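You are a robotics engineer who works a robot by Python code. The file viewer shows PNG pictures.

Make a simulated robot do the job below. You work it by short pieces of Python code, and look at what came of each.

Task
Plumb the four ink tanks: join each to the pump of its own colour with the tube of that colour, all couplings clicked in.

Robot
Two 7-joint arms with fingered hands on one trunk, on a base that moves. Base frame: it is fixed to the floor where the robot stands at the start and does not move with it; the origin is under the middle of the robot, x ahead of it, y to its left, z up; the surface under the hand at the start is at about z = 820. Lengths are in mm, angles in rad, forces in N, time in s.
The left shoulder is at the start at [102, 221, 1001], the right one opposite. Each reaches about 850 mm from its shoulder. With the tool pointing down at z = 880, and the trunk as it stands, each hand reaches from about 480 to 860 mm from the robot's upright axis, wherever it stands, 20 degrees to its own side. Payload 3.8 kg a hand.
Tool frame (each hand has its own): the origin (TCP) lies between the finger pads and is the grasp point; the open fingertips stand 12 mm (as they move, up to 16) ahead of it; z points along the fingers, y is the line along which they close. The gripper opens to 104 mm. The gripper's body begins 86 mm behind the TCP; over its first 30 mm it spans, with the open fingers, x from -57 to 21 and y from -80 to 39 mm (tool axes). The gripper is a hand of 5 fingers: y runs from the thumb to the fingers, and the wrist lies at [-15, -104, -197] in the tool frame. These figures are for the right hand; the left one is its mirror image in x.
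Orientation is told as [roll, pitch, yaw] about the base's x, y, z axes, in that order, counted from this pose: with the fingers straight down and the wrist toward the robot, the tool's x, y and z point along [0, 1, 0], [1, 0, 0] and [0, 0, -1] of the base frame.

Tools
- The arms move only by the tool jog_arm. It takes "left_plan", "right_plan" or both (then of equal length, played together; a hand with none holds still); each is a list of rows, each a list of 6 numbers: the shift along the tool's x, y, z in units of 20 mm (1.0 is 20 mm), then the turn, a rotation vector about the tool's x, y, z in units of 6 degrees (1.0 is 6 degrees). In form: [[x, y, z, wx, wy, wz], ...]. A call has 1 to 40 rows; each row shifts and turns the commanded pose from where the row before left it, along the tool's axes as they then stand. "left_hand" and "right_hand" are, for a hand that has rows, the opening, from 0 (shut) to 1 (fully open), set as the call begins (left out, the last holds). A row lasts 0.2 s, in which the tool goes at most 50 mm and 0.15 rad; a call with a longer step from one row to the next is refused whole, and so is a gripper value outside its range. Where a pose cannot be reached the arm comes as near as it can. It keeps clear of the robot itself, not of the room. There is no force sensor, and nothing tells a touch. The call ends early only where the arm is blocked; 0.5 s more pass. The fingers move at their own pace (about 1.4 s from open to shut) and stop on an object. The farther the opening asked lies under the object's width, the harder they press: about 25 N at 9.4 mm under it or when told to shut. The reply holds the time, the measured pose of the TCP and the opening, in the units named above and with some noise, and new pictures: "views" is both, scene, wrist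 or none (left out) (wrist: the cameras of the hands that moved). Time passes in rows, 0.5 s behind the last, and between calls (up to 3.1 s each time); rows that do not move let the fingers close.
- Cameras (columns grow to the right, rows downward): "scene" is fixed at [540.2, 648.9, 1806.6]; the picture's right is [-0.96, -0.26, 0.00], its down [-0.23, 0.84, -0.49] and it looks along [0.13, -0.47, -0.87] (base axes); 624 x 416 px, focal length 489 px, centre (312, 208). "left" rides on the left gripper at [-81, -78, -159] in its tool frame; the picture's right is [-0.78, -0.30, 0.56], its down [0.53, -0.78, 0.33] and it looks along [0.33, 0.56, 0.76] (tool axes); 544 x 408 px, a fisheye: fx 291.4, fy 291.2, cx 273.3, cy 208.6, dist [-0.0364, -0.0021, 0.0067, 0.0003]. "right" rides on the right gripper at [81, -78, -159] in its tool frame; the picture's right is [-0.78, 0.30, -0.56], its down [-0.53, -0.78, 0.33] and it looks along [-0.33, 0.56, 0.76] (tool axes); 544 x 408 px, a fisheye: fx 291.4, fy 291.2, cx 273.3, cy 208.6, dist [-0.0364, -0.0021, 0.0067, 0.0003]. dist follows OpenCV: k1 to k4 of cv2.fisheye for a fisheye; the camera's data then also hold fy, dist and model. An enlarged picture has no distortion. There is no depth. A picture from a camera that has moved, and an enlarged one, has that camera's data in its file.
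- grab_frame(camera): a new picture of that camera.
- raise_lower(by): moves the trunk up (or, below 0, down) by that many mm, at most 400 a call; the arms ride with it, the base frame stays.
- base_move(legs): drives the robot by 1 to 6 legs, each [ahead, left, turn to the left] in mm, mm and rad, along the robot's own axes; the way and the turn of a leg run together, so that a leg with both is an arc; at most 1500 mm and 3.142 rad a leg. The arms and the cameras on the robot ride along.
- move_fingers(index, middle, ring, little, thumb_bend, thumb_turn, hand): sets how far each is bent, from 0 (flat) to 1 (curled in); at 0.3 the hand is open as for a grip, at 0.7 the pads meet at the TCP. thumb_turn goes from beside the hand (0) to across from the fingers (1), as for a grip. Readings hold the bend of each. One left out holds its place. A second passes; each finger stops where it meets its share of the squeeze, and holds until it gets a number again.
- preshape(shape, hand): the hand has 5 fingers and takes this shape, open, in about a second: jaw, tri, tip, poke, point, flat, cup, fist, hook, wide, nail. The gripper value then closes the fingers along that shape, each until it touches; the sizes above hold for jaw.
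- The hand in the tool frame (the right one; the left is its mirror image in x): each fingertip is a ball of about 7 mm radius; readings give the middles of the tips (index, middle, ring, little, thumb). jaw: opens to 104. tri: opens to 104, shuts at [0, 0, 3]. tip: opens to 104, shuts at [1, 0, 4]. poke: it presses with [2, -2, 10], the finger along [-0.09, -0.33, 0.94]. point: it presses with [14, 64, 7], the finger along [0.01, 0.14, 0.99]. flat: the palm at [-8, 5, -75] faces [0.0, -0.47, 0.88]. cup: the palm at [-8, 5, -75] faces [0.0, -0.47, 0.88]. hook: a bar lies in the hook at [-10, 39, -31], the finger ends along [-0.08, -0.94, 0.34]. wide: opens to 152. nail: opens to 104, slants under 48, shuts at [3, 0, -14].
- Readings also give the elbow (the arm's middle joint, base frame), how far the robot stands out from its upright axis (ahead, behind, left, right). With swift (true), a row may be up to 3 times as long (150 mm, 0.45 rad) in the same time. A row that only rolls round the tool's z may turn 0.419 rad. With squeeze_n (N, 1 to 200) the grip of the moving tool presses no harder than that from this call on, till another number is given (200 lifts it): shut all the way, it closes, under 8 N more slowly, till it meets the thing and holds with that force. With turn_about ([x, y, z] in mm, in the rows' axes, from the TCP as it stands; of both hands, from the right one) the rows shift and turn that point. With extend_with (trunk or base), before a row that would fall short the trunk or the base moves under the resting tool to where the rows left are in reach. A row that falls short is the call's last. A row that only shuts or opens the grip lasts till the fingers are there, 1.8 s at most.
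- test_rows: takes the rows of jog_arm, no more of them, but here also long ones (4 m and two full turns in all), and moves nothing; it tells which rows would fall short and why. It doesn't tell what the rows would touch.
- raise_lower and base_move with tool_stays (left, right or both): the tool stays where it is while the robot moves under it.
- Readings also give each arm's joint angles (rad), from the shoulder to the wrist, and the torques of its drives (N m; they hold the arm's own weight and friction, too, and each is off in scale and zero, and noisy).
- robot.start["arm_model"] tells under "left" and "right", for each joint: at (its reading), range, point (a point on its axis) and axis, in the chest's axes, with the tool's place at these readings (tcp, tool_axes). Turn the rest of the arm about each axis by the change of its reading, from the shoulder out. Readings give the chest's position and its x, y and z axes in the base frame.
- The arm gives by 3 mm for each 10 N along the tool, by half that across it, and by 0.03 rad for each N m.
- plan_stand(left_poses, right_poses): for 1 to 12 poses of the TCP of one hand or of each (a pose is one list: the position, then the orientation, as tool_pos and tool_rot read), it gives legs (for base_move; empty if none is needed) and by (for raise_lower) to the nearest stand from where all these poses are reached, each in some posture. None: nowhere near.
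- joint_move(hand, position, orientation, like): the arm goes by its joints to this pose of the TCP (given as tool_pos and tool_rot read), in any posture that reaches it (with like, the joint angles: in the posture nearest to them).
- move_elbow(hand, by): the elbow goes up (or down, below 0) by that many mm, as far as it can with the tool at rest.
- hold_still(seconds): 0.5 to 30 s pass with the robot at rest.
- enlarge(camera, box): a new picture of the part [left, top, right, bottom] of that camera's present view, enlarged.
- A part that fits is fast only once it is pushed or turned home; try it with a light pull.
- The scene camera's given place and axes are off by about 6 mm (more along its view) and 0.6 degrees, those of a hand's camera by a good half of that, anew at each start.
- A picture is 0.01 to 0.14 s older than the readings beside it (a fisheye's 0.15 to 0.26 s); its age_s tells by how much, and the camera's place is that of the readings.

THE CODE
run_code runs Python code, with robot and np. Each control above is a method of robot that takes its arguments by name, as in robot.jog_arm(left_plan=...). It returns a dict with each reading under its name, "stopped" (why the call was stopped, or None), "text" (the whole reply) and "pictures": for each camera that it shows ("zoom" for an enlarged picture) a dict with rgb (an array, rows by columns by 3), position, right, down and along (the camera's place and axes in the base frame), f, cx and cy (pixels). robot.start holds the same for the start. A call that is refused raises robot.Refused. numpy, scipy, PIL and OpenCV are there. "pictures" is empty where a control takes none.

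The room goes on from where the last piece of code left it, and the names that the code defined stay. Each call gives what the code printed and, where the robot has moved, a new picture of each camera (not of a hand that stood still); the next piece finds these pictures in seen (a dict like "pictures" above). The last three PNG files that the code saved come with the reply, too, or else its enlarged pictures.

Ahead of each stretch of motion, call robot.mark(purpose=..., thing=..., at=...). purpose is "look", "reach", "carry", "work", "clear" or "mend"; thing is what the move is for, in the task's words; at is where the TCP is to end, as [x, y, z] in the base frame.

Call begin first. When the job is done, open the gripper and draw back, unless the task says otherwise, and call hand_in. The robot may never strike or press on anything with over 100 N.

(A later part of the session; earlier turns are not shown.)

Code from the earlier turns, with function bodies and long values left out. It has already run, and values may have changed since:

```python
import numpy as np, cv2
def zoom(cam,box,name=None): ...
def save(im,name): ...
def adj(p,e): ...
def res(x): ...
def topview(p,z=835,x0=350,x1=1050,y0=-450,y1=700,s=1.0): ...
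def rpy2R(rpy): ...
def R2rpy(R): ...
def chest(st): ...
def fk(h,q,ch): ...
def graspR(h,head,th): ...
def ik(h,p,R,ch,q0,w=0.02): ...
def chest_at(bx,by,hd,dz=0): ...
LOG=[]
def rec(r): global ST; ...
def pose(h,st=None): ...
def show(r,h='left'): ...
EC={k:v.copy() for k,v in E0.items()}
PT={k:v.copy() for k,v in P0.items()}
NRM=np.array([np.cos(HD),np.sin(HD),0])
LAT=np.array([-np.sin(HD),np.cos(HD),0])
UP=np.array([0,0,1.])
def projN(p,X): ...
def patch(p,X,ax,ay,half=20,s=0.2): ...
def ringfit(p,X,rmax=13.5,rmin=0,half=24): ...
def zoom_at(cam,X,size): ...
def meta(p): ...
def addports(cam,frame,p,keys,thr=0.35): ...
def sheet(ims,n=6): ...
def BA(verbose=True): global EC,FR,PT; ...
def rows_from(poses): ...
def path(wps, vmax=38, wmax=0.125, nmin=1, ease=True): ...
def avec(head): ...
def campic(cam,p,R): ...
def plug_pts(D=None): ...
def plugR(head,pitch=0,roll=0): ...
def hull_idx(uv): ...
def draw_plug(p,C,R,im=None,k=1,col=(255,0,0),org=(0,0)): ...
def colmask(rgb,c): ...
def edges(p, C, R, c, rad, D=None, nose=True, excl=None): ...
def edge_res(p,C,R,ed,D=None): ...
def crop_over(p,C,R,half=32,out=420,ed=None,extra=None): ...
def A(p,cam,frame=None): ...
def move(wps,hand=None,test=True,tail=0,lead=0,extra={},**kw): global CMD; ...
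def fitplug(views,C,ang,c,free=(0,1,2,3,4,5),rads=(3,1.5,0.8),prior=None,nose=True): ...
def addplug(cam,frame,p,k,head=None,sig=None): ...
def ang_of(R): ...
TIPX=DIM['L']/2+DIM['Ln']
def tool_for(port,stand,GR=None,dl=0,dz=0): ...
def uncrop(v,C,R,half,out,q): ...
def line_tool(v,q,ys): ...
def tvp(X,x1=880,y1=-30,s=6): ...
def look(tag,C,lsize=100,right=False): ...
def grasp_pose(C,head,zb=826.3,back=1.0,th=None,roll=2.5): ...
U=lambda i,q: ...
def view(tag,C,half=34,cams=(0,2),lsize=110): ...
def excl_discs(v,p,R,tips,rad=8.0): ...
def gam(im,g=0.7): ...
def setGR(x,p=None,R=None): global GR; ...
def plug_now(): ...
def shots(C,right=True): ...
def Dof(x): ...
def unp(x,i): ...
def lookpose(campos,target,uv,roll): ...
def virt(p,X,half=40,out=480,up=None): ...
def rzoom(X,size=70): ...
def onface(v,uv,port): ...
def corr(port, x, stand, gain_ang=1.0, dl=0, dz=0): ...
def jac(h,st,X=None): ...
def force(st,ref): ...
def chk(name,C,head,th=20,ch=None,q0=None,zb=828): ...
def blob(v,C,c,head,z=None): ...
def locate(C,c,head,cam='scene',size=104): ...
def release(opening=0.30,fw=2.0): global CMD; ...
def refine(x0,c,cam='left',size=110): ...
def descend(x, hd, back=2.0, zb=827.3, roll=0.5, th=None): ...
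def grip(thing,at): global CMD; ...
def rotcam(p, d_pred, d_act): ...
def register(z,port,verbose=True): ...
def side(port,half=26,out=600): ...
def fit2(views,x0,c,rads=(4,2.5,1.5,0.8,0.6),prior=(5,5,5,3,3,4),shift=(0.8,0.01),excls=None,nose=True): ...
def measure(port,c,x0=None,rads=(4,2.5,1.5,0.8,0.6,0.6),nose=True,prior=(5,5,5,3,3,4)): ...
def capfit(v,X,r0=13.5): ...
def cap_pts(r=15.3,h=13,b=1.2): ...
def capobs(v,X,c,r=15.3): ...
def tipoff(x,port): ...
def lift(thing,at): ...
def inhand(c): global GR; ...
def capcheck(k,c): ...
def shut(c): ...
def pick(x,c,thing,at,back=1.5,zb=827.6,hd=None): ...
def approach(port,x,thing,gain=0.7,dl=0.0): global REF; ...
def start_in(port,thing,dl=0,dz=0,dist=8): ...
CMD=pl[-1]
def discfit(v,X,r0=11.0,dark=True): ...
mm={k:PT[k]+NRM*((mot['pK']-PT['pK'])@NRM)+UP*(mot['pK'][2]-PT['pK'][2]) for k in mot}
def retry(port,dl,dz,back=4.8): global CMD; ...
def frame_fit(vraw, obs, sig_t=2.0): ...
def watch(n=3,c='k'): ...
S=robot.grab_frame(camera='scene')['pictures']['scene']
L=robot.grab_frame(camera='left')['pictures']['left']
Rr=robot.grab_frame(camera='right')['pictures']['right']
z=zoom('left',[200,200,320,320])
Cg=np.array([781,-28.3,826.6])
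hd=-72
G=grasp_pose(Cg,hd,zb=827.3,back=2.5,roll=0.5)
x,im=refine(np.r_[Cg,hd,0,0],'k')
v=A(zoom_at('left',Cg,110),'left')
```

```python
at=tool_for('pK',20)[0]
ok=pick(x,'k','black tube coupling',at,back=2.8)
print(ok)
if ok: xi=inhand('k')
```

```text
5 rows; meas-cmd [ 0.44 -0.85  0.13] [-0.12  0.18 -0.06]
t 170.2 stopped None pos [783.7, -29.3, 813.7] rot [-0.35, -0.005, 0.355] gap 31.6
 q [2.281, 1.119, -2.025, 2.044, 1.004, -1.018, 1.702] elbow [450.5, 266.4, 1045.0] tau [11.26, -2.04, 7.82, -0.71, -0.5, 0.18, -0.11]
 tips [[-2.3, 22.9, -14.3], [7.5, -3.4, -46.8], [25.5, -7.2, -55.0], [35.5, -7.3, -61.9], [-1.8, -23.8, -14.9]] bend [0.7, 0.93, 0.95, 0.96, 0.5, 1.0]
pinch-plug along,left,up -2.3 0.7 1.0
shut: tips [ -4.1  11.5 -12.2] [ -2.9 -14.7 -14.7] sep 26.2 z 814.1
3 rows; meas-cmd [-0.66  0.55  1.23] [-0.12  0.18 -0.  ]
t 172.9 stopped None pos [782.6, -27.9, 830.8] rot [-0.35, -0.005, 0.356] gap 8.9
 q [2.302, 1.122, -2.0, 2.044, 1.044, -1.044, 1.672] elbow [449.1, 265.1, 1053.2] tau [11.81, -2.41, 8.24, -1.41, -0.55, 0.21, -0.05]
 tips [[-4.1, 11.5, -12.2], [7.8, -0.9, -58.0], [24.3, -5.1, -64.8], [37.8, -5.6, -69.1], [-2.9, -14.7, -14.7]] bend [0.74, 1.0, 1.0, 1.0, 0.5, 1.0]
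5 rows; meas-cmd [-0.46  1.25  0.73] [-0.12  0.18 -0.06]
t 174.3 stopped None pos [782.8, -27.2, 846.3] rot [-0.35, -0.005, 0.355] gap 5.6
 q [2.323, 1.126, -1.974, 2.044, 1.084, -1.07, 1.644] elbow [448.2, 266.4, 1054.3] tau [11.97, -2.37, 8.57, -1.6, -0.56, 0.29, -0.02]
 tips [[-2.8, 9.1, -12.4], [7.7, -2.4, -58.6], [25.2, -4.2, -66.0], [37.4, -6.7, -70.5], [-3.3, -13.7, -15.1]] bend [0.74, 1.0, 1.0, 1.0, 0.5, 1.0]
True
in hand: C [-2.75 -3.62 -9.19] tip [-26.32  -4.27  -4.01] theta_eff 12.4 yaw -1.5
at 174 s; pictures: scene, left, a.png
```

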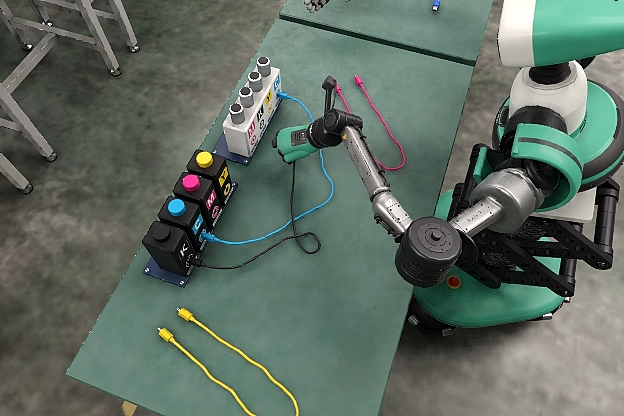

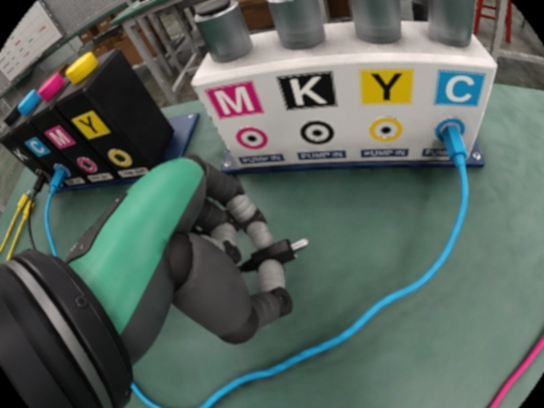

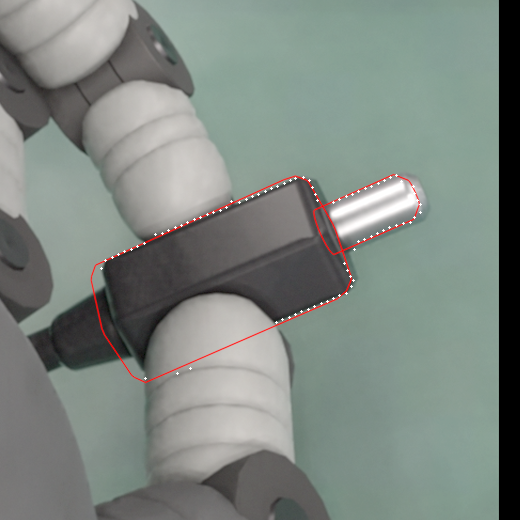

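```python
G=tool_for('pK',20)
robot.mark(purpose='carry',thing='black tube coupling',at=[float(v) for v in G[0]])
Gm=tool_for('pK',38)
r=move([(Gm[0]+[0,6,0],Gm[1]),G],vmax=18,wmax=0.11,tail=2); REF=ST
x,V=measure('pK','k',rads=(3,2,1.5,0.8,0.6,0.6),prior=(4,4,4,2,2,4))
```

```text
16 rows; meas-cmd [0.13 0.02 0.73] [ 0.24 -0.1  -0.1 ]
t 177.6 stopped None pos [827.1, -53.9, 858.6] rot [-0.218, -0.006, 1.513] gap 5.3
 q [2.253, 0.421, -1.95, 1.372, 1.377, -1.822, 2.52] elbow [558.0, 98.6, 1085.7] tau [15.9, -0.78, 6.72, -2.42, -0.65, -0.36, 0.06]
 tips [[-4.2, 10.1, -12.2], [7.7, -2.4, -58.6], [25.2, -4.2, -66.0], [37.4, -6.7, -70.5], [-2.8, -13.2, -14.6]] bend [0.74, 1.0, 1.0, 1.0, 0.5, 1.0]
registered -0.87 -1.47 mm, ncc 0.95
[829.16 -55.33 867.71  -4.9   -0.23  -6.56   0.     0.     0.13  -0.  ]
in hand: C [-4.06 -1.25 -8.44] tip [-27.61  -1.92  -3.12] theta_eff 12.7 yaw -1.6
tip-port (n,l,z) [-18.51   2.33   0.18] dyaw -0.1 pitch -0.2
at 178 s; pictures: scene, left, a.png
```

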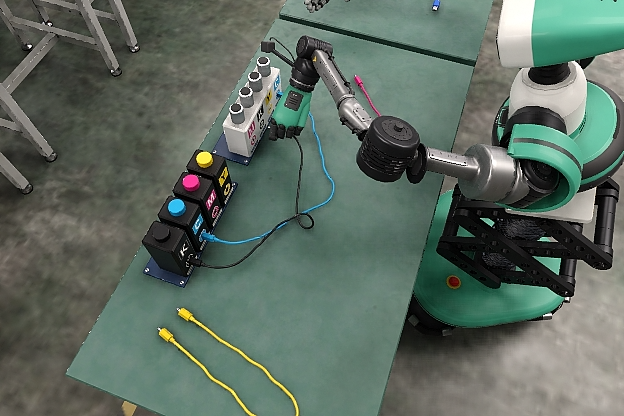

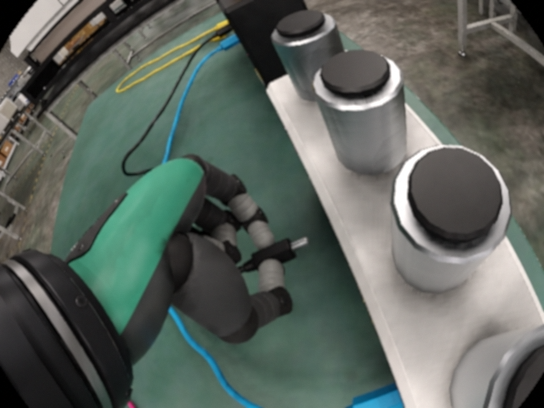

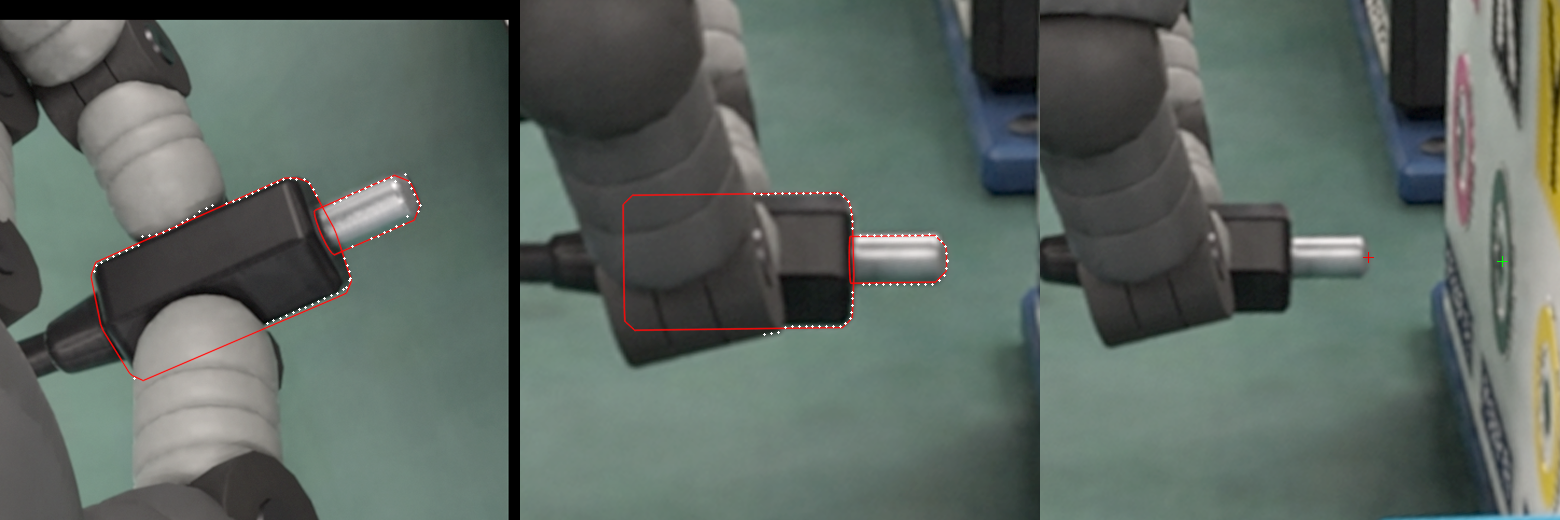

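```python
zs=zoom_at('scene',PT['pK']-NRM*10,104); vs=A(zs,'scene')
vv=virt(vs,PT['pK']-NRM*12,half=45,out=600)
im=vv['rgb'].copy()
tip=x[:3]+plugR(*x[3:6])[:,0]*TIPX
for X,col in((PT['pK'],(0,255,0)),(tip,(255,0,0))):
    cv2.drawMarker(im,tuple(np.round(projN(vv,X)).astype(int)),col,0,10)
save(gam(np.hstack([im,vv['rgb']]),0.6),'a.png')
print(mm, EC, FR.keys())
for i in range(4):
    p_=robot.grab_frame(camera='left'); print(np.array(p_['pictures']['left']['position']), p_.get('left_tool_pos'))
p,R=pose('left'); print(p+R@np.array([-81,-78,-159]))
```

```text
{'pM': array([906.06, -11.95, 971.62]), 'pK': array([901.95, -63.79, 971.65]), 'pY': array([ 897.96, -115.66,  971.62]), 'pC': array([ 893.97, -167.51,  971.6 ])} {'scene': array([-2.11,  2.24, -1.85,  0.01, -0.01, -0.  ]), 'right': array([ 3.73,  4.  ,  3.59,  0.  ,  0.  , -0.  ]), 'left': array([ 0.79,  1.17, -0.06, -0.  ,  0.  , -0.01])} dict_keys([('left', 0), ('left', 1), ('left', 2), ('left', 3), ('left', 6), ('left', 7), ('left', 9), ('left', 12), ('left', 21), ('left', 22), ('left', 23), ('right', 0), ('right', 1), ('right', 2), ('right', 20)])
[ 866.7 -135.1 1031. ] None
[ 866.7 -135.1 1031. ] None
[ 866.7 -135.1 1031. ] None
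[ 866.7 -135.1 1031. ] None
[ 867.15 -135.38 1030.88]
at 182 s; pictures: a.png
```

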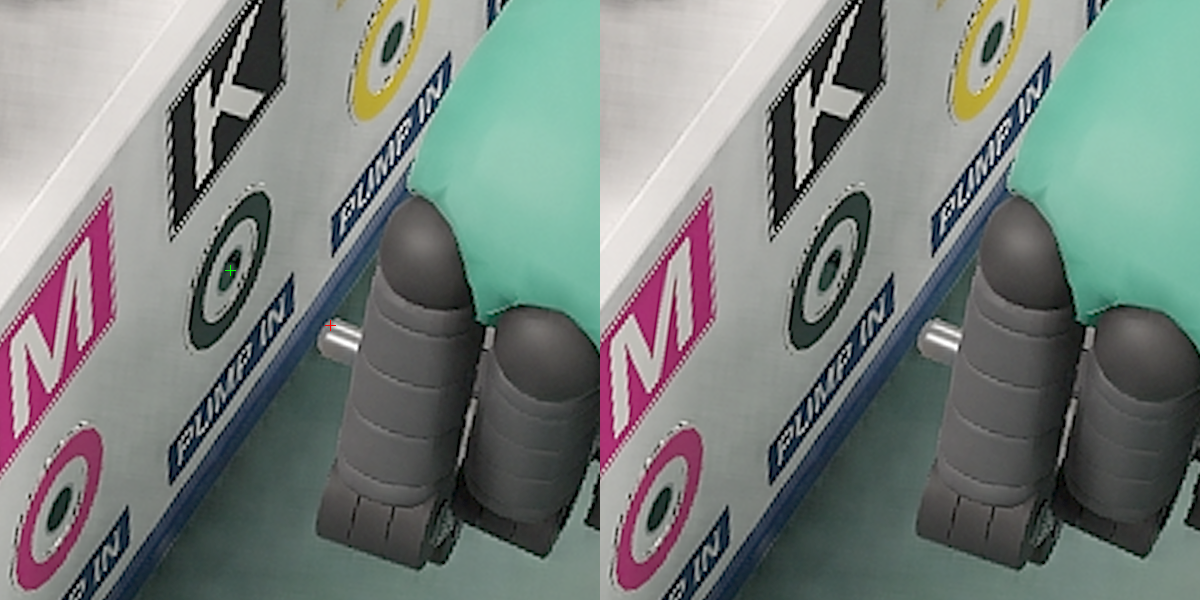

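```python
def axview(p,port,half=22,out=660,back=10):
    X=PT[port]-NRM*back; d=X-p['position']; d/=np.linalg.norm(d)
    u=np.cross(NRM,d); u/=np.linalg.norm(u)
    if np.cross(d,u)@NRM<0: u=-u
    v=virt(p,X,half=half,out=out,up=u); v['u']=-v['down']; v['mmpx']=2*half/out
    return v
def sview(port,sizes=(104,110,117,124),**kw):
    vs=[axview(A(zoom_at('scene',PT[port]-NRM*10,s_),'scene'),port,**kw) for s_ in sizes]
    v=dict(vs[0]); v['rgb']=np.mean([q['rgb'].astype('f4') for q in vs],0).astype('u1'); return v
def rview(port,n=3,**kw):
    vs=[axview(register(rzoom(PT[port]-NRM*12+UP*5,s_),port,verbose=False),port,**kw) for s_ in ((80,90,96) if port[0]=='p' else (70,90,96))[:n]]
    v=dict(vs[0]); v['rgb']=np.mean([q['rgb'].astype('f4') for q in vs],0).astype('u1'); return v
def rule(v,port,off=0):
    im=gam(v['rgb'],0.65).copy(); c=projN(v,PT[port]); k=1/v['mmpx']
    for t,col in((-2.75,(255,0,0)),(2.75,(255,0,0)),(0,(0,255,0))):
        y=int(round(c[1]+(t-off)*k))
        for x_ in range(0,im.shape[1],16): cv2.line(im,(x_,y),(x_+4,y),col,1)
    return im
v1=sview('pK'); v2=rview('pK')
for v in (v1,v2): print('u (n,l,z)',np.array([v['u']@a for a in (NRM,LAT,UP)]), projN(v,PT['pK']))
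save(np.hstack([rule(v1,'pK'),rule(v2,'pK')]),'a.png')
```

```text
u (n,l,z) [-0.    0.81 -0.59] [471.78 329.5 ]
u (n,l,z) [0.   0.35 0.94] [478.7 329.5]
at 187 s; pictures: a.png
```

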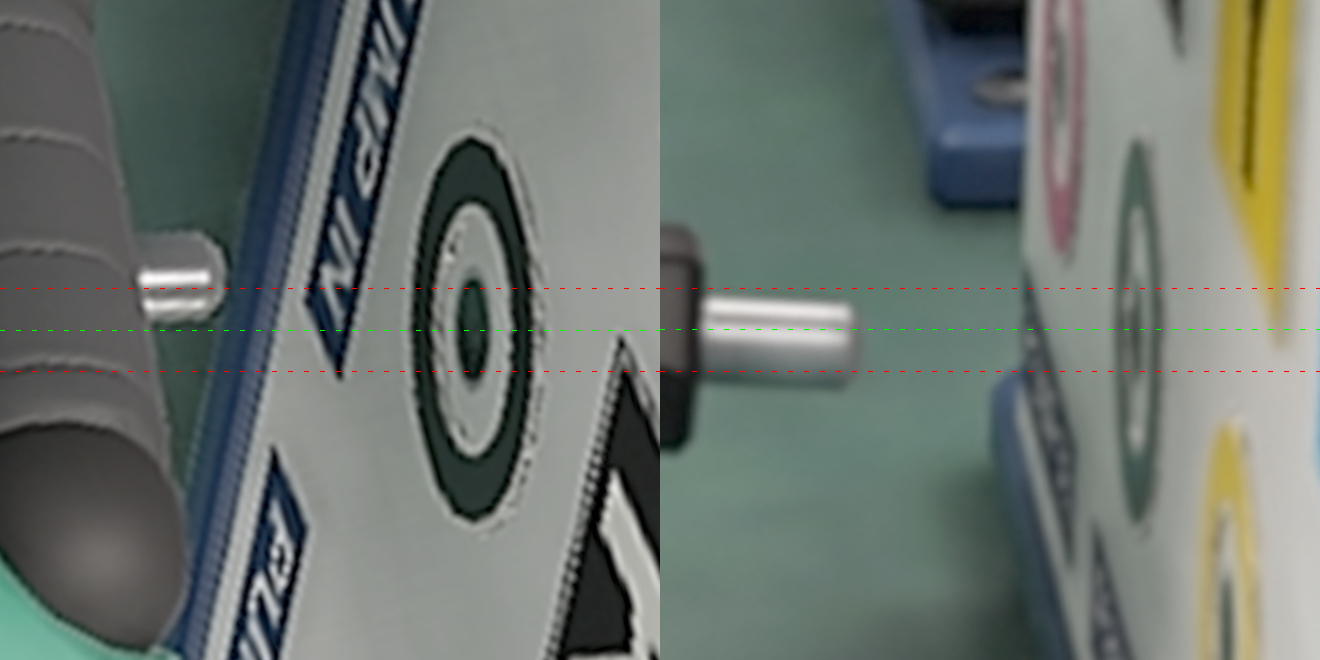

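```python
import time
ims=[]
for i in range(6):
    t0=time.time()
    rr_=robot.enlarge(camera='left',box=[225,205,325,305]); zl=rr_['pictures']['zoom']
    vr=axview(register(rzoom(PT['pK']-NRM*12+UP*5,80),'pK',verbose=False),'pK',half=30,out=400,back=22)
    print(rr_.get('clock'),round(time.time()-t0,2),[k for k in rr_.keys()][:12] if i==0 else '', zl['position'])
    ims.append(np.vstack([cv2.resize(gam(zl['rgb'],0.6),(400,400)),rule(vr,'pK')]))
save(np.hstack(ims[:3]),'a.png'); save(np.hstack(ims[3:]),'b.png')
```

```text
None 5.4 ['stopped', 'text', '5.16 times; it has an f, cx and cy of its own', 'pictures'] [ 866.7 -135.1 1031. ]
None 1.84  [ 866.7 -135.1 1031. ]
None 1.51  [ 866.7 -135.1 1031. ]
None 1.4  [ 866.7 -135.1 1031. ]
None 1.44  [ 866.7 -135.1 1031. ]
None 1.37  [ 866.7 -135.1 1031. ]
at 187 s; pictures: a.png, b.png
```

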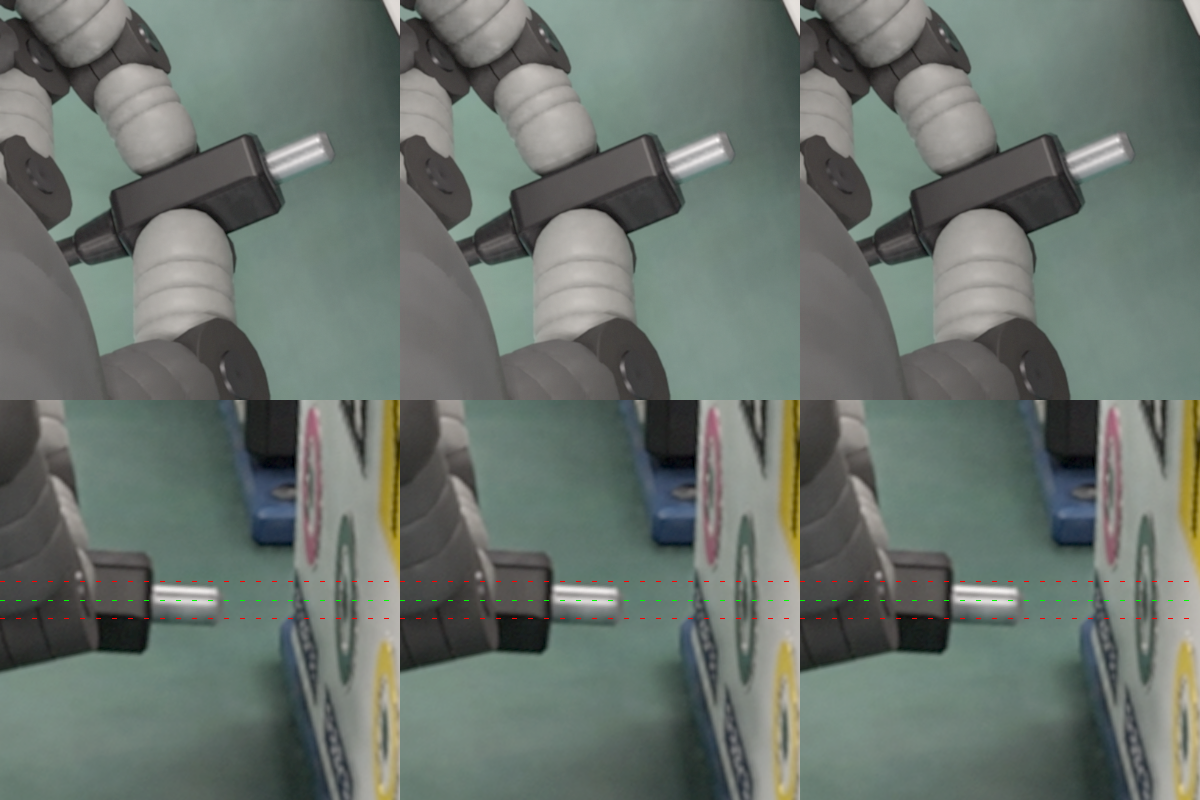

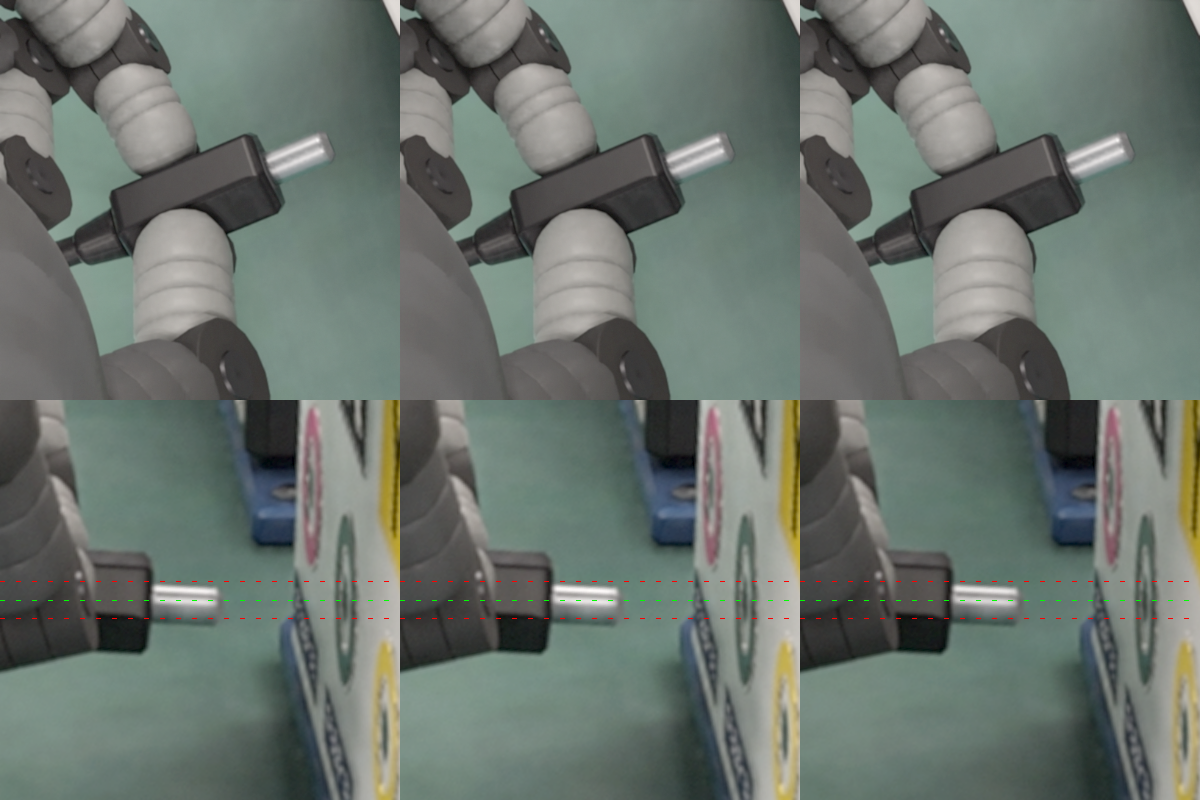

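```python
def nose_off(v,port,ntip,guess=0.0,rng=4.0,span=(1.6,5.0),W=5.9):
    # offset of the nose's middle line from the port axis in an axis view; ntip: where the tip stands along the axis
    k=1/v['mmpx']; c=projN(v,PT[port]); xa,xb=[int(projN(v,PT[port]+NRM*(ntip-s_))[0]) for s_ in span[::-1]]
    f=v['rgb'][:,xa:xb].astype('f4').mean(1); f=np.log(f+12); m=f.mean(1,keepdims=True)
    from scipy.ndimage import gaussian_filter1d as g1
    gl=np.abs(g1(m[:,0],0.2*k,order=1))*k; gc=np.linalg.norm(g1(f-m,0.2*k,axis=0,order=1),axis=1)*k
    g=np.sqrt(np.minimum(gl,1.0)*0.5+gc*4); ys=np.arange(len(g))
    best=max((np.interp(c[1]-(o-w/2)*k,ys,g)+np.interp(c[1]-(o+w/2)*k,ys,g),o,w) for o in np.arange(guess-rng,guess+rng,0.03) for w in np.arange(W-0.4,W+0.41,0.1))
    return best[1],best[2],(xa,xb)
def look2(port,ntip=None,guess=(0,0),rng=4.0,name='a.png',fast=False):
    if ntip is None:
        x0=plug_now(); ntip=(x0[:3]+plugR(*x0[3:6])[:,0]*TIPX-PT[port])@NRM
    V=[sview(port,sizes=(104,) if fast else (104,110,117)),rview(port,n=1 if fast else 2)]; es=[]; ims=[]
    for v,g_ in zip(V,guess):
        o,w,(xa,xb)=nose_off(v,port,min(ntip,-0.5),g_,rng); es.append(o); im=rule(v,port); c=projN(v,PT[port]); k=1/v['mmpx']
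        for t in(-w/2,w/2): cv2.line(im,(xa,int(round(c[1]-(o+t)*k))),(xb,int(round(c[1]-(o+t)*k))),(255,255,0),1)
        ims.append(im)
    M=np.array([[v['u']@LAT,v['u']@UP] for v in V]); lz=np.linalg.solve(M,es)
    print('nose off in scene, side view',np.round(es,2),'-> (l,z)',lz.round(2),'ntip',round(ntip,1)); save(np.hstack(ims),name); return lz,M,V
x,V=measure('pK','k',rads=(3,2,1.5,0.8,0.6,0.6),prior=(4,4,4,3,3,4))
lz,M,VV=look2('pK',guess=(2,0),name='b.png')
```

```text
registered -0.96 -1.76 mm, ncc 0.96
[828.75 -55.21 866.37  -5.58  -2.54  -7.34  -0.     0.     0.58  -0.  ]
in hand: C [-3.36 -1.17 -7.22] tip [-26.67  -2.13  -0.97] theta_eff 15.0 yaw -2.3
tip-port (n,l,z) [-18.95   2.13  -2.13] dyaw -0.8 pitch -2.5
nose off in scene, side view [ 3.52 -0.91] -> (l,z) [ 2.86 -2.06] ntip -19.0
at 187 s; pictures: a.png, b.png
```

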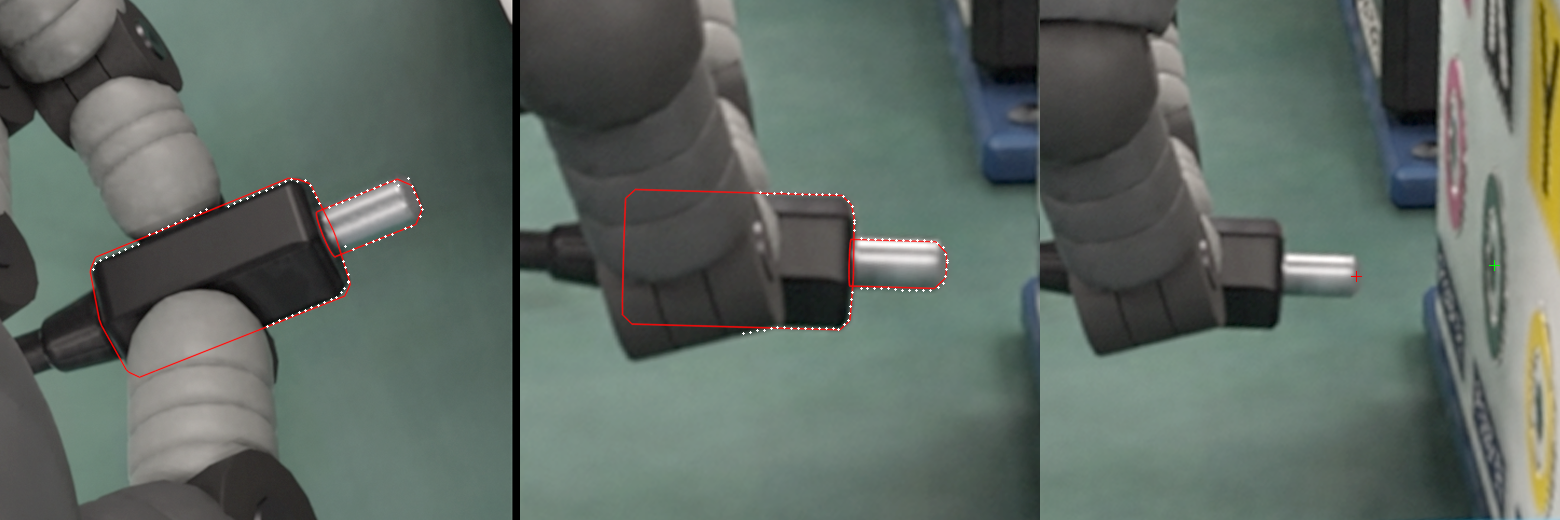

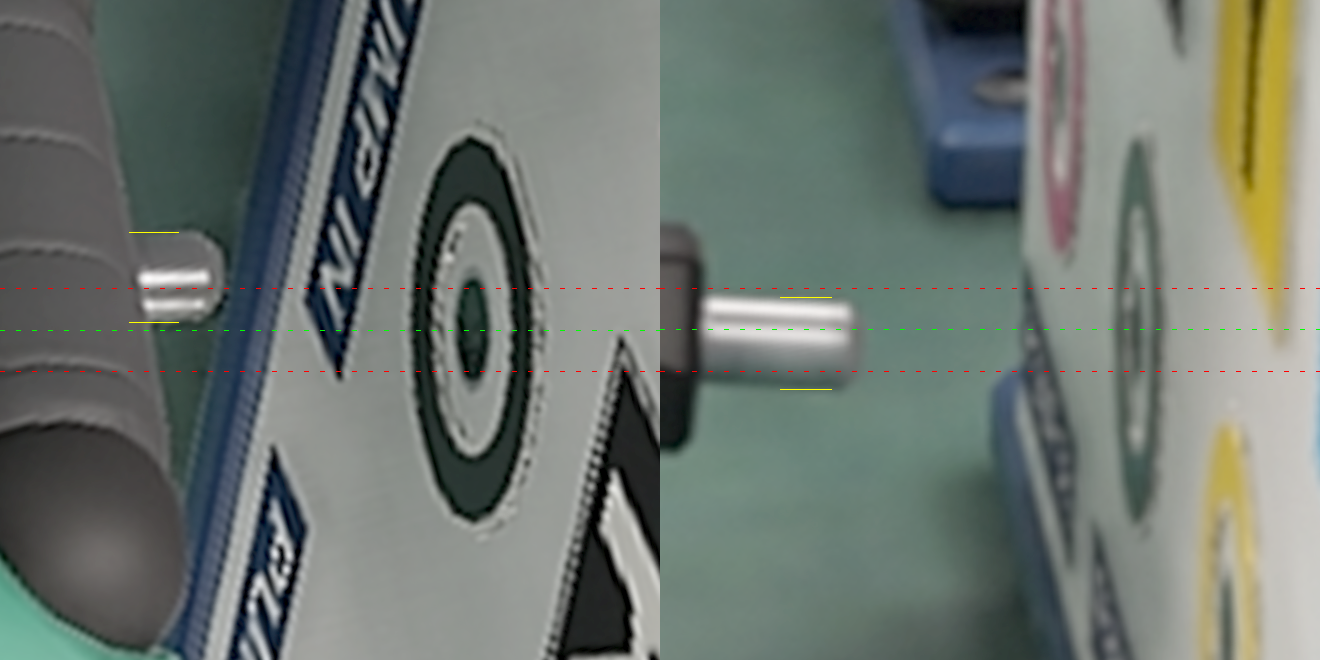

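```python
def approach2(port,x,lz,thing,gain=0.8,stand=4.0):
    global REF
    tip=x[:3]+plugR(*x[3:6])[:,0]*TIPX; x=x.copy()
    if lz is not None: x[:3]+=LAT*(lz[0]-(tip-PT[port])@LAT)+UP*(lz[1]-(tip-PT[port])@UP)
    G1=corr(port,x,11,gain); G2=corr(port,x,stand,gain)
    robot.mark(purpose='carry',thing=thing,at=[float(v) for v in G2[0]])
    r=move([G1,G2],vmax=7,tail=2); REF=ST
approach2('pK',x,lz,'black tube coupling')
lz,M,VV=look2('pK',ntip=-4,guess=(0,0),rng=2.5,name='b.png')
```

```text
6 rows; meas-cmd [ 0.05 -0.18  0.29] [-0.15 -0.    0.22]
t 188.4 stopped None pos [841.9, -58.5, 859.3] rot [-0.252, 0.002, 1.53] gap 5.7
 q [2.236, 0.387, -1.944, 1.306, 1.358, -1.803, 2.524] elbow [558.0, 88.7, 1081.5] tau [16.54, -0.5, 6.49, -2.38, -0.63, -0.4, -0.02]
 tips [[-3.5, 8.4, -13.0], [7.7, -2.4, -58.6], [25.2, -4.2, -66.0], [37.4, -6.7, -70.5], [-2.3, -13.0, -15.0]] bend [0.74, 1.0, 1.0, 1.0, 0.5, 1.0]
nose off in scene, side view [ 0.02 -1.66] -> (l,z) [-0.99 -1.4 ] ntip -4
at 190 s; pictures: scene, left, b.png
```

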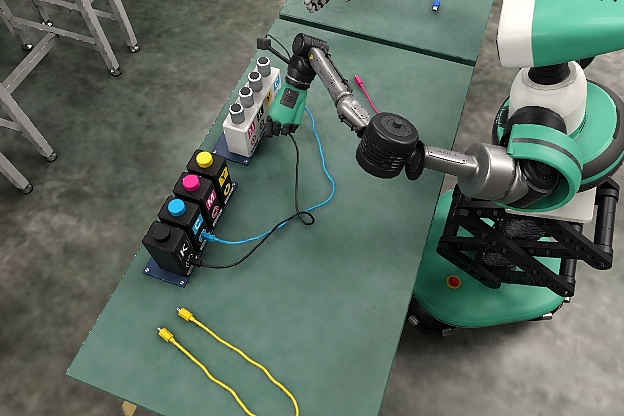

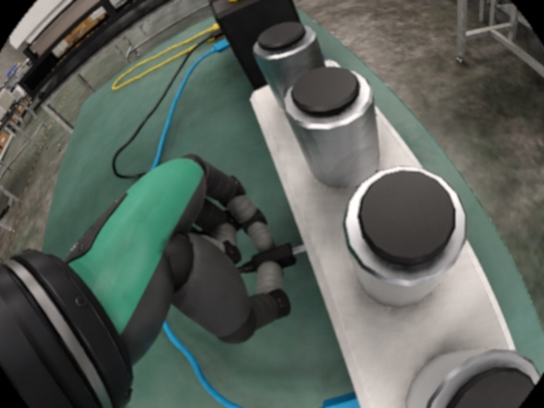

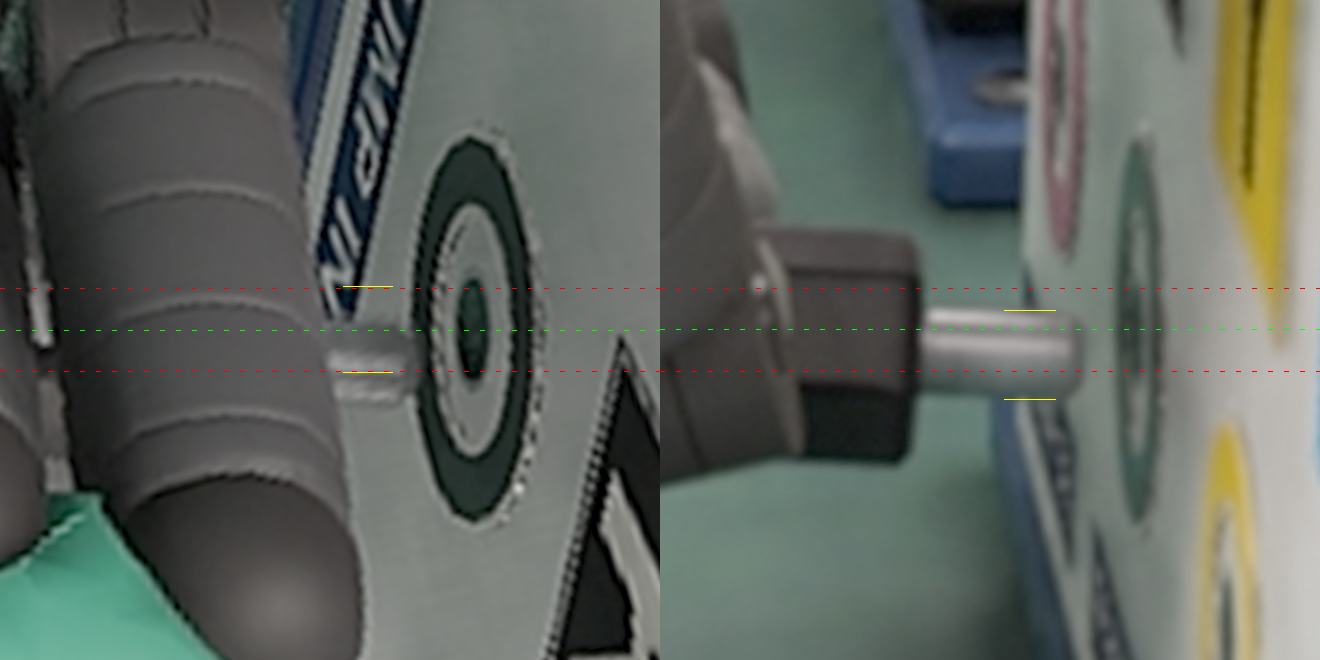

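```python
lz,M,VV=look2('pK',ntip=-4,guess=(-2.1,-1.6),rng=0.8,name='b.png')
zl=zoom('left',[225,205,325,305]); 
zr=register(rzoom(PT['pK']-NRM*30+UP*5,80),'pK'); vr=virt(zr,PT['pK']-NRM*30,half=32,out=544)
save(gam(np.hstack([zl['rgb'],vr['rgb']]),0.55),'a.png')
for s in LOG[-45:]:
    t=np.array(s['left_fingertips']); print(s['clock'],s['left_finger_gap'],t[0],t[4],round(t[0,1]-t[4,1],1))
```

```text
nose off in scene, side view [-2.9  -1.62] -> (l,z) [-3.8  -0.29] ntip -4
registered -0.97 -1.65 mm, ncc 0.94
90.1 20.4 [ -2.5  15.  -14.1] [ -3.2 -18.5 -15.2] 33.5
91.3 12.0 [ -2.7  10.9 -14.3] [ -3.1 -15.9 -15.1] 26.8
92.4 12.0 [ -2.7  10.9 -14.3] [ -3.1 -15.9 -15.1] 26.8
93.9 7.3 [ -3.6  10.3 -13. ] [ -2.9 -13.7 -15.1] 24.0
98.6 6.9 [ -3.6  10.3 -13. ] [ -3.8 -14.  -15.1] 24.3
101.4 6.9 [ -3.6  10.3 -13. ] [ -3.8 -14.  -15.1] 24.3
101.9 6.9 [ -3.6  10.3 -13. ] [ -3.8 -14.  -15.1] 24.3
103.0 6.9 [ -3.6  10.3 -13. ] [ -3.8 -14.  -15.1] 24.3
103.5 6.9 [ -3.6  10.3 -13. ] [ -3.8 -14.  -15.1] 24.3
104.9 6.6 [ -3.6  10.3 -13. ] [ -1.9 -13.3 -15. ] 23.6
106.4 5.6 [ -3.6  10.3 -13. ] [ -0.9 -13.1 -14.1] 23.4
107.3 5.8 [ -3.6  10.3 -13. ] [ -2.8 -13.1 -15.1] 23.4
108.8 30.7 [ -2.2  23.5 -14.2] [ -1.9 -24.1 -14.5] 47.6
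112.8 30.7 [ -2.2  23.5 -14.2] [ -1.9 -24.1 -14.5] 47.6
114.1 30.7 [ -2.2  23.5 -14.2] [ -1.9 -24.1 -14.5] 47.6
115.7 13.4 [ -2.7  13.4 -13.8] [ -2.7 -14.3 -15.8] 27.7
116.7 10.6 [ -3.3  11.7 -12.3] [ -3.3 -13.5 -14.6] 25.2
118.0 9.1 [ -3.6  11.5 -13.9] [ -2.8 -11.8 -14.9] 23.3
121.3 9.0 [ -3.6  11.5 -13.9] [ -2.8 -11.8 -14.9] 23.3
123.7 8.8 [ -2.9  12.  -13.3] [ -2.8 -11.8 -14.9] 23.8
125.8 8.4 [ -2.9  12.  -13.3] [ -2.8 -11.8 -14.9] 23.8
127.9 8.4 [ -2.9  12.  -13.3] [ -2.1 -11.8 -15.3] 23.8
129.4 8.3 [ -2.9  12.  -13.3] [ -2.1 -11.8 -15.3] 23.8
130.9 8.4 [ -3.6  10.5 -14.6] [ -0.5 -11.7 -14.6] 22.2
132.8 8.3 [ -3.6  10.5 -14.6] [ -2.8 -11.5 -15.2] 22.0
142.1 8.0 [ -2.8  11.4 -13.2] [ -2.8 -11.5 -15.2] 22.9
143.7 8.0 [ -3.5  12.2 -12.3] [ -3.3 -10.8 -16.1] 23.0
145.9 7.5 [ -3.6  12.5 -13.3] [ -3.3 -10.8 -16.1] 23.3
147.8 7.8 [ -2.4  11.5 -12.8] [ -2.4 -10.4 -14.8] 21.9
149.8 7.9 [ -2.4  11.5 -12.8] [ -2.9 -12.5 -15.5] 24.0
152.5 8.7 [ -3.2  10.  -13.3] [ -4.2 -12.8 -14.9] 22.8
156.7 8.8 [ -3.2  10.  -13.3] [ -3.1 -12.2 -15.2] 22.2
157.2 8.9 [ -5.6  11.  -13.6] [ -3.1 -12.2 -15.2] 23.2
159.8 8.9 [ -5.6  11.  -13.6] [ -3.1 -12.2 -15.2] 23.2
162.0 8.7 [ -5.6  11.  -13.6] [ -4.6 -12.6 -15.8] 23.6
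163.7 8.8 [ -5.6  11.  -13.6] [ -4.7 -11.5 -15.1] 22.5
165.5 34.1 [ -2.   23.9 -14.1] [ -2.1 -24.8 -14.9] 48.7
166.0 33.9 [ -2.   23.9 -14.1] [ -2.1 -24.8 -14.9] 48.7
168.9 31.6 [ -2.3  22.9 -14.3] [ -1.8 -23.8 -14.9] 46.7
170.2 31.6 [ -2.3  22.9 -14.3] [ -1.8 -23.8 -14.9] 46.7
171.9 9.0 [ -4.1  11.5 -12.2] [ -2.9 -14.7 -14.7] 26.2
172.9 8.9 [ -4.1  11.5 -12.2] [ -2.9 -14.7 -14.7] 26.2
174.3 5.6 [ -2.8   9.1 -12.4] [ -3.3 -13.7 -15.1] 22.8
177.6 5.3 [ -4.2  10.1 -12.2] [ -2.8 -13.2 -14.6] 23.3
188.4 5.7 [ -3.5   8.4 -13. ] [ -2.3 -13.  -15. ] 21.4
at 196 s; pictures: b.png, a.png
```

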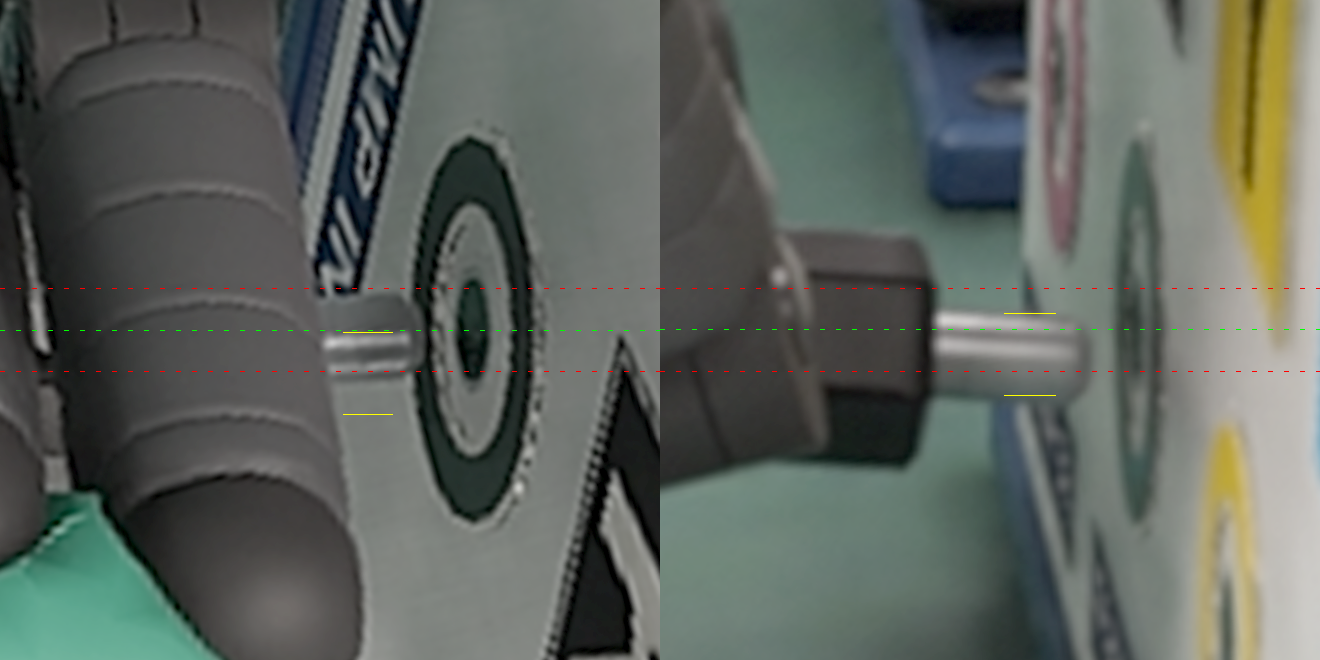

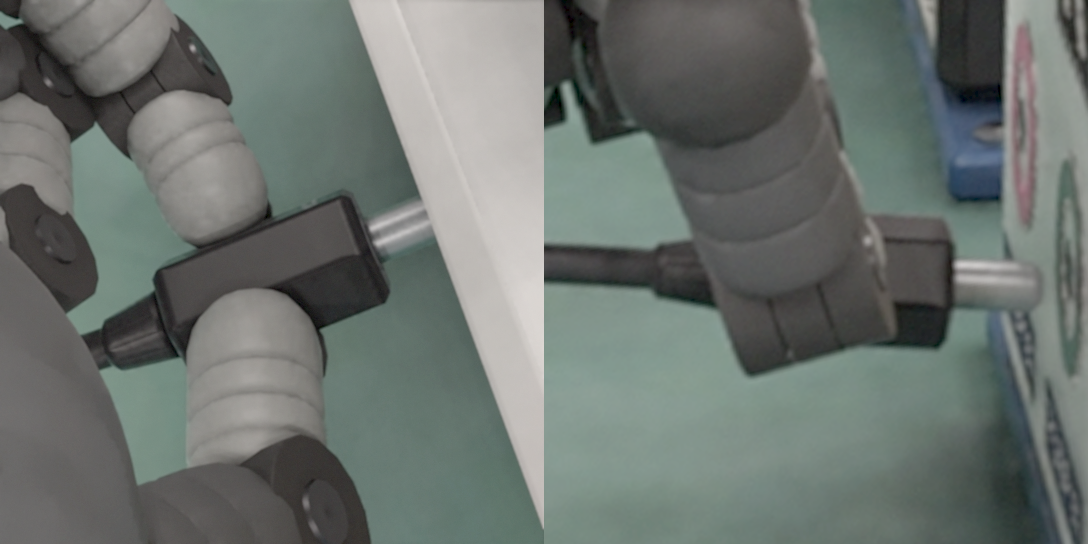

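```python
r=rec(robot.jog_arm(left_plan=[[0]*6]*2,left_hand=0.0,squeeze_n=10)); show(r)
def series(port,n=3):
    ims=[]
    for i in range(n):
        t0=time.time(); a=sview(port,sizes=(104,),half=16,out=400,back=8); b=rview(port,n=1,half=16,out=400,back=8)
        ims.append(np.vstack([rule(a,port),rule(b,port)])); print(round(time.time()-t0,1),end=' ')
    save(np.hstack(ims),'b.png')
series('pK',4)
```

```text
t 199.6 stopped None pos [841.8, -58.6, 859.3] rot [-0.252, 0.002, 1.53] gap 5.9
 q [2.236, 0.387, -1.944, 1.307, 1.358, -1.803, 2.524] elbow [558.0, 88.7, 1081.5] tau [16.75, -0.07, 6.55, -2.53, -0.62, -0.42, 0.0]
 tips [[-3.5, 8.4, -13.0], [7.7, -2.4, -58.6], [25.2, -4.2, -66.0], [37.4, -6.7, -70.5], [-2.9, -13.0, -14.6]] bend [0.75, 1.0, 1.0, 1.0, 0.5, 1.0]
9.4 10.1 8.7 2.6
at 201 s; pictures: scene, b.png
```

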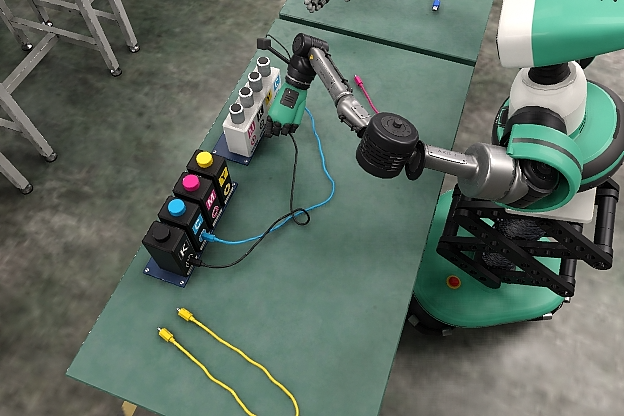

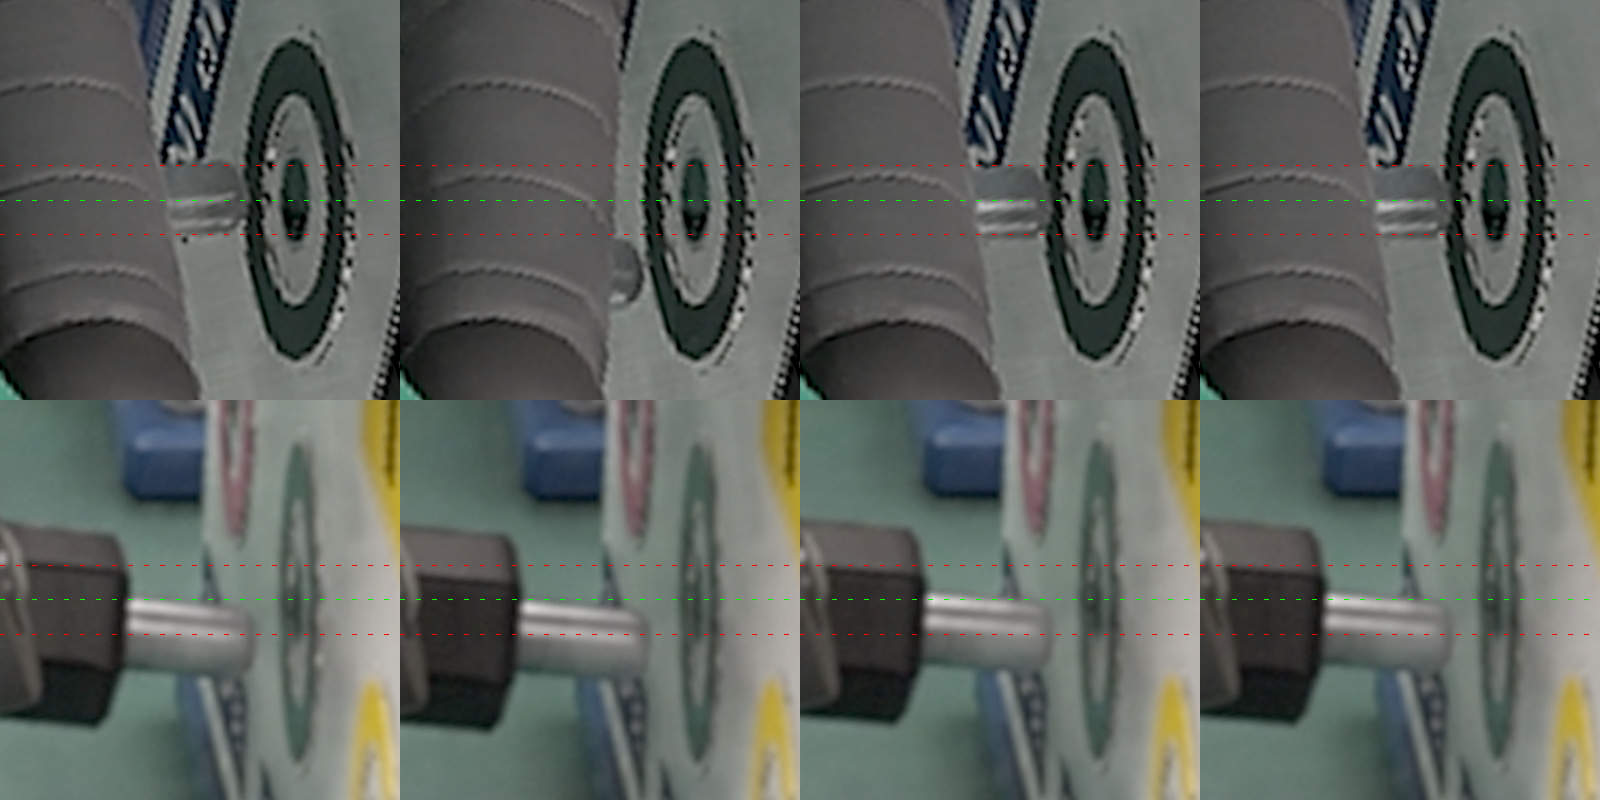

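```python
def rule2(v,port):
    im=gam(v['rgb'],0.65).copy(); c=projN(v,PT[port]); k=1/v['mmpx']
    for t in range(-7,8):
        y=int(round(c[1]-t*k)); col=(0,255,0) if t==0 else (255,0,0) if abs(t)==3 else (255,255,0)
        for x_ in range(20,im.shape[1],24 if t in(0,3,-3) else 48): cv2.line(im,(x_,y),(x_+3,y),col,1)
        cv2.putText(im,str(t),(0,y+4),0,0.4,(255,255,255))
    return im
def look3(port,name='b.png',fast=False,half=16,back=9):
    kw=dict(half=half,out=640,back=back); t0=time.time()
    V=[sview(port,sizes=(104,) if fast else (104,110,117),**kw),rview(port,n=1 if fast else 2,**kw)]
    M=np.array([[v['u']@LAT,v['u']@UP] for v in V]); print('M',M.round(2).tolist(),'took',round(time.time()-t0,1),'px/mm',640/2/half)
    save(np.hstack([rule2(v,port) for v in V]),name); return M
M=look3('pK')
zl=zoom('left',[225,205,325,305]); 
zr=register(rzoom(PT['pK']-NRM*30+UP*5,80),'pK'); vr=virt(zr,PT['pK']-NRM*30,half=32,out=544)
save(gam(np.hstack([zl['rgb'],vr['rgb']]),0.55),'a.png')
```

```text
M [[0.81, -0.59], [0.35, 0.94]] took 9.3 px/mm 20.0
registered -0.97 -1.62 mm, ncc 0.94
at 201 s; pictures: b.png, a.png
```

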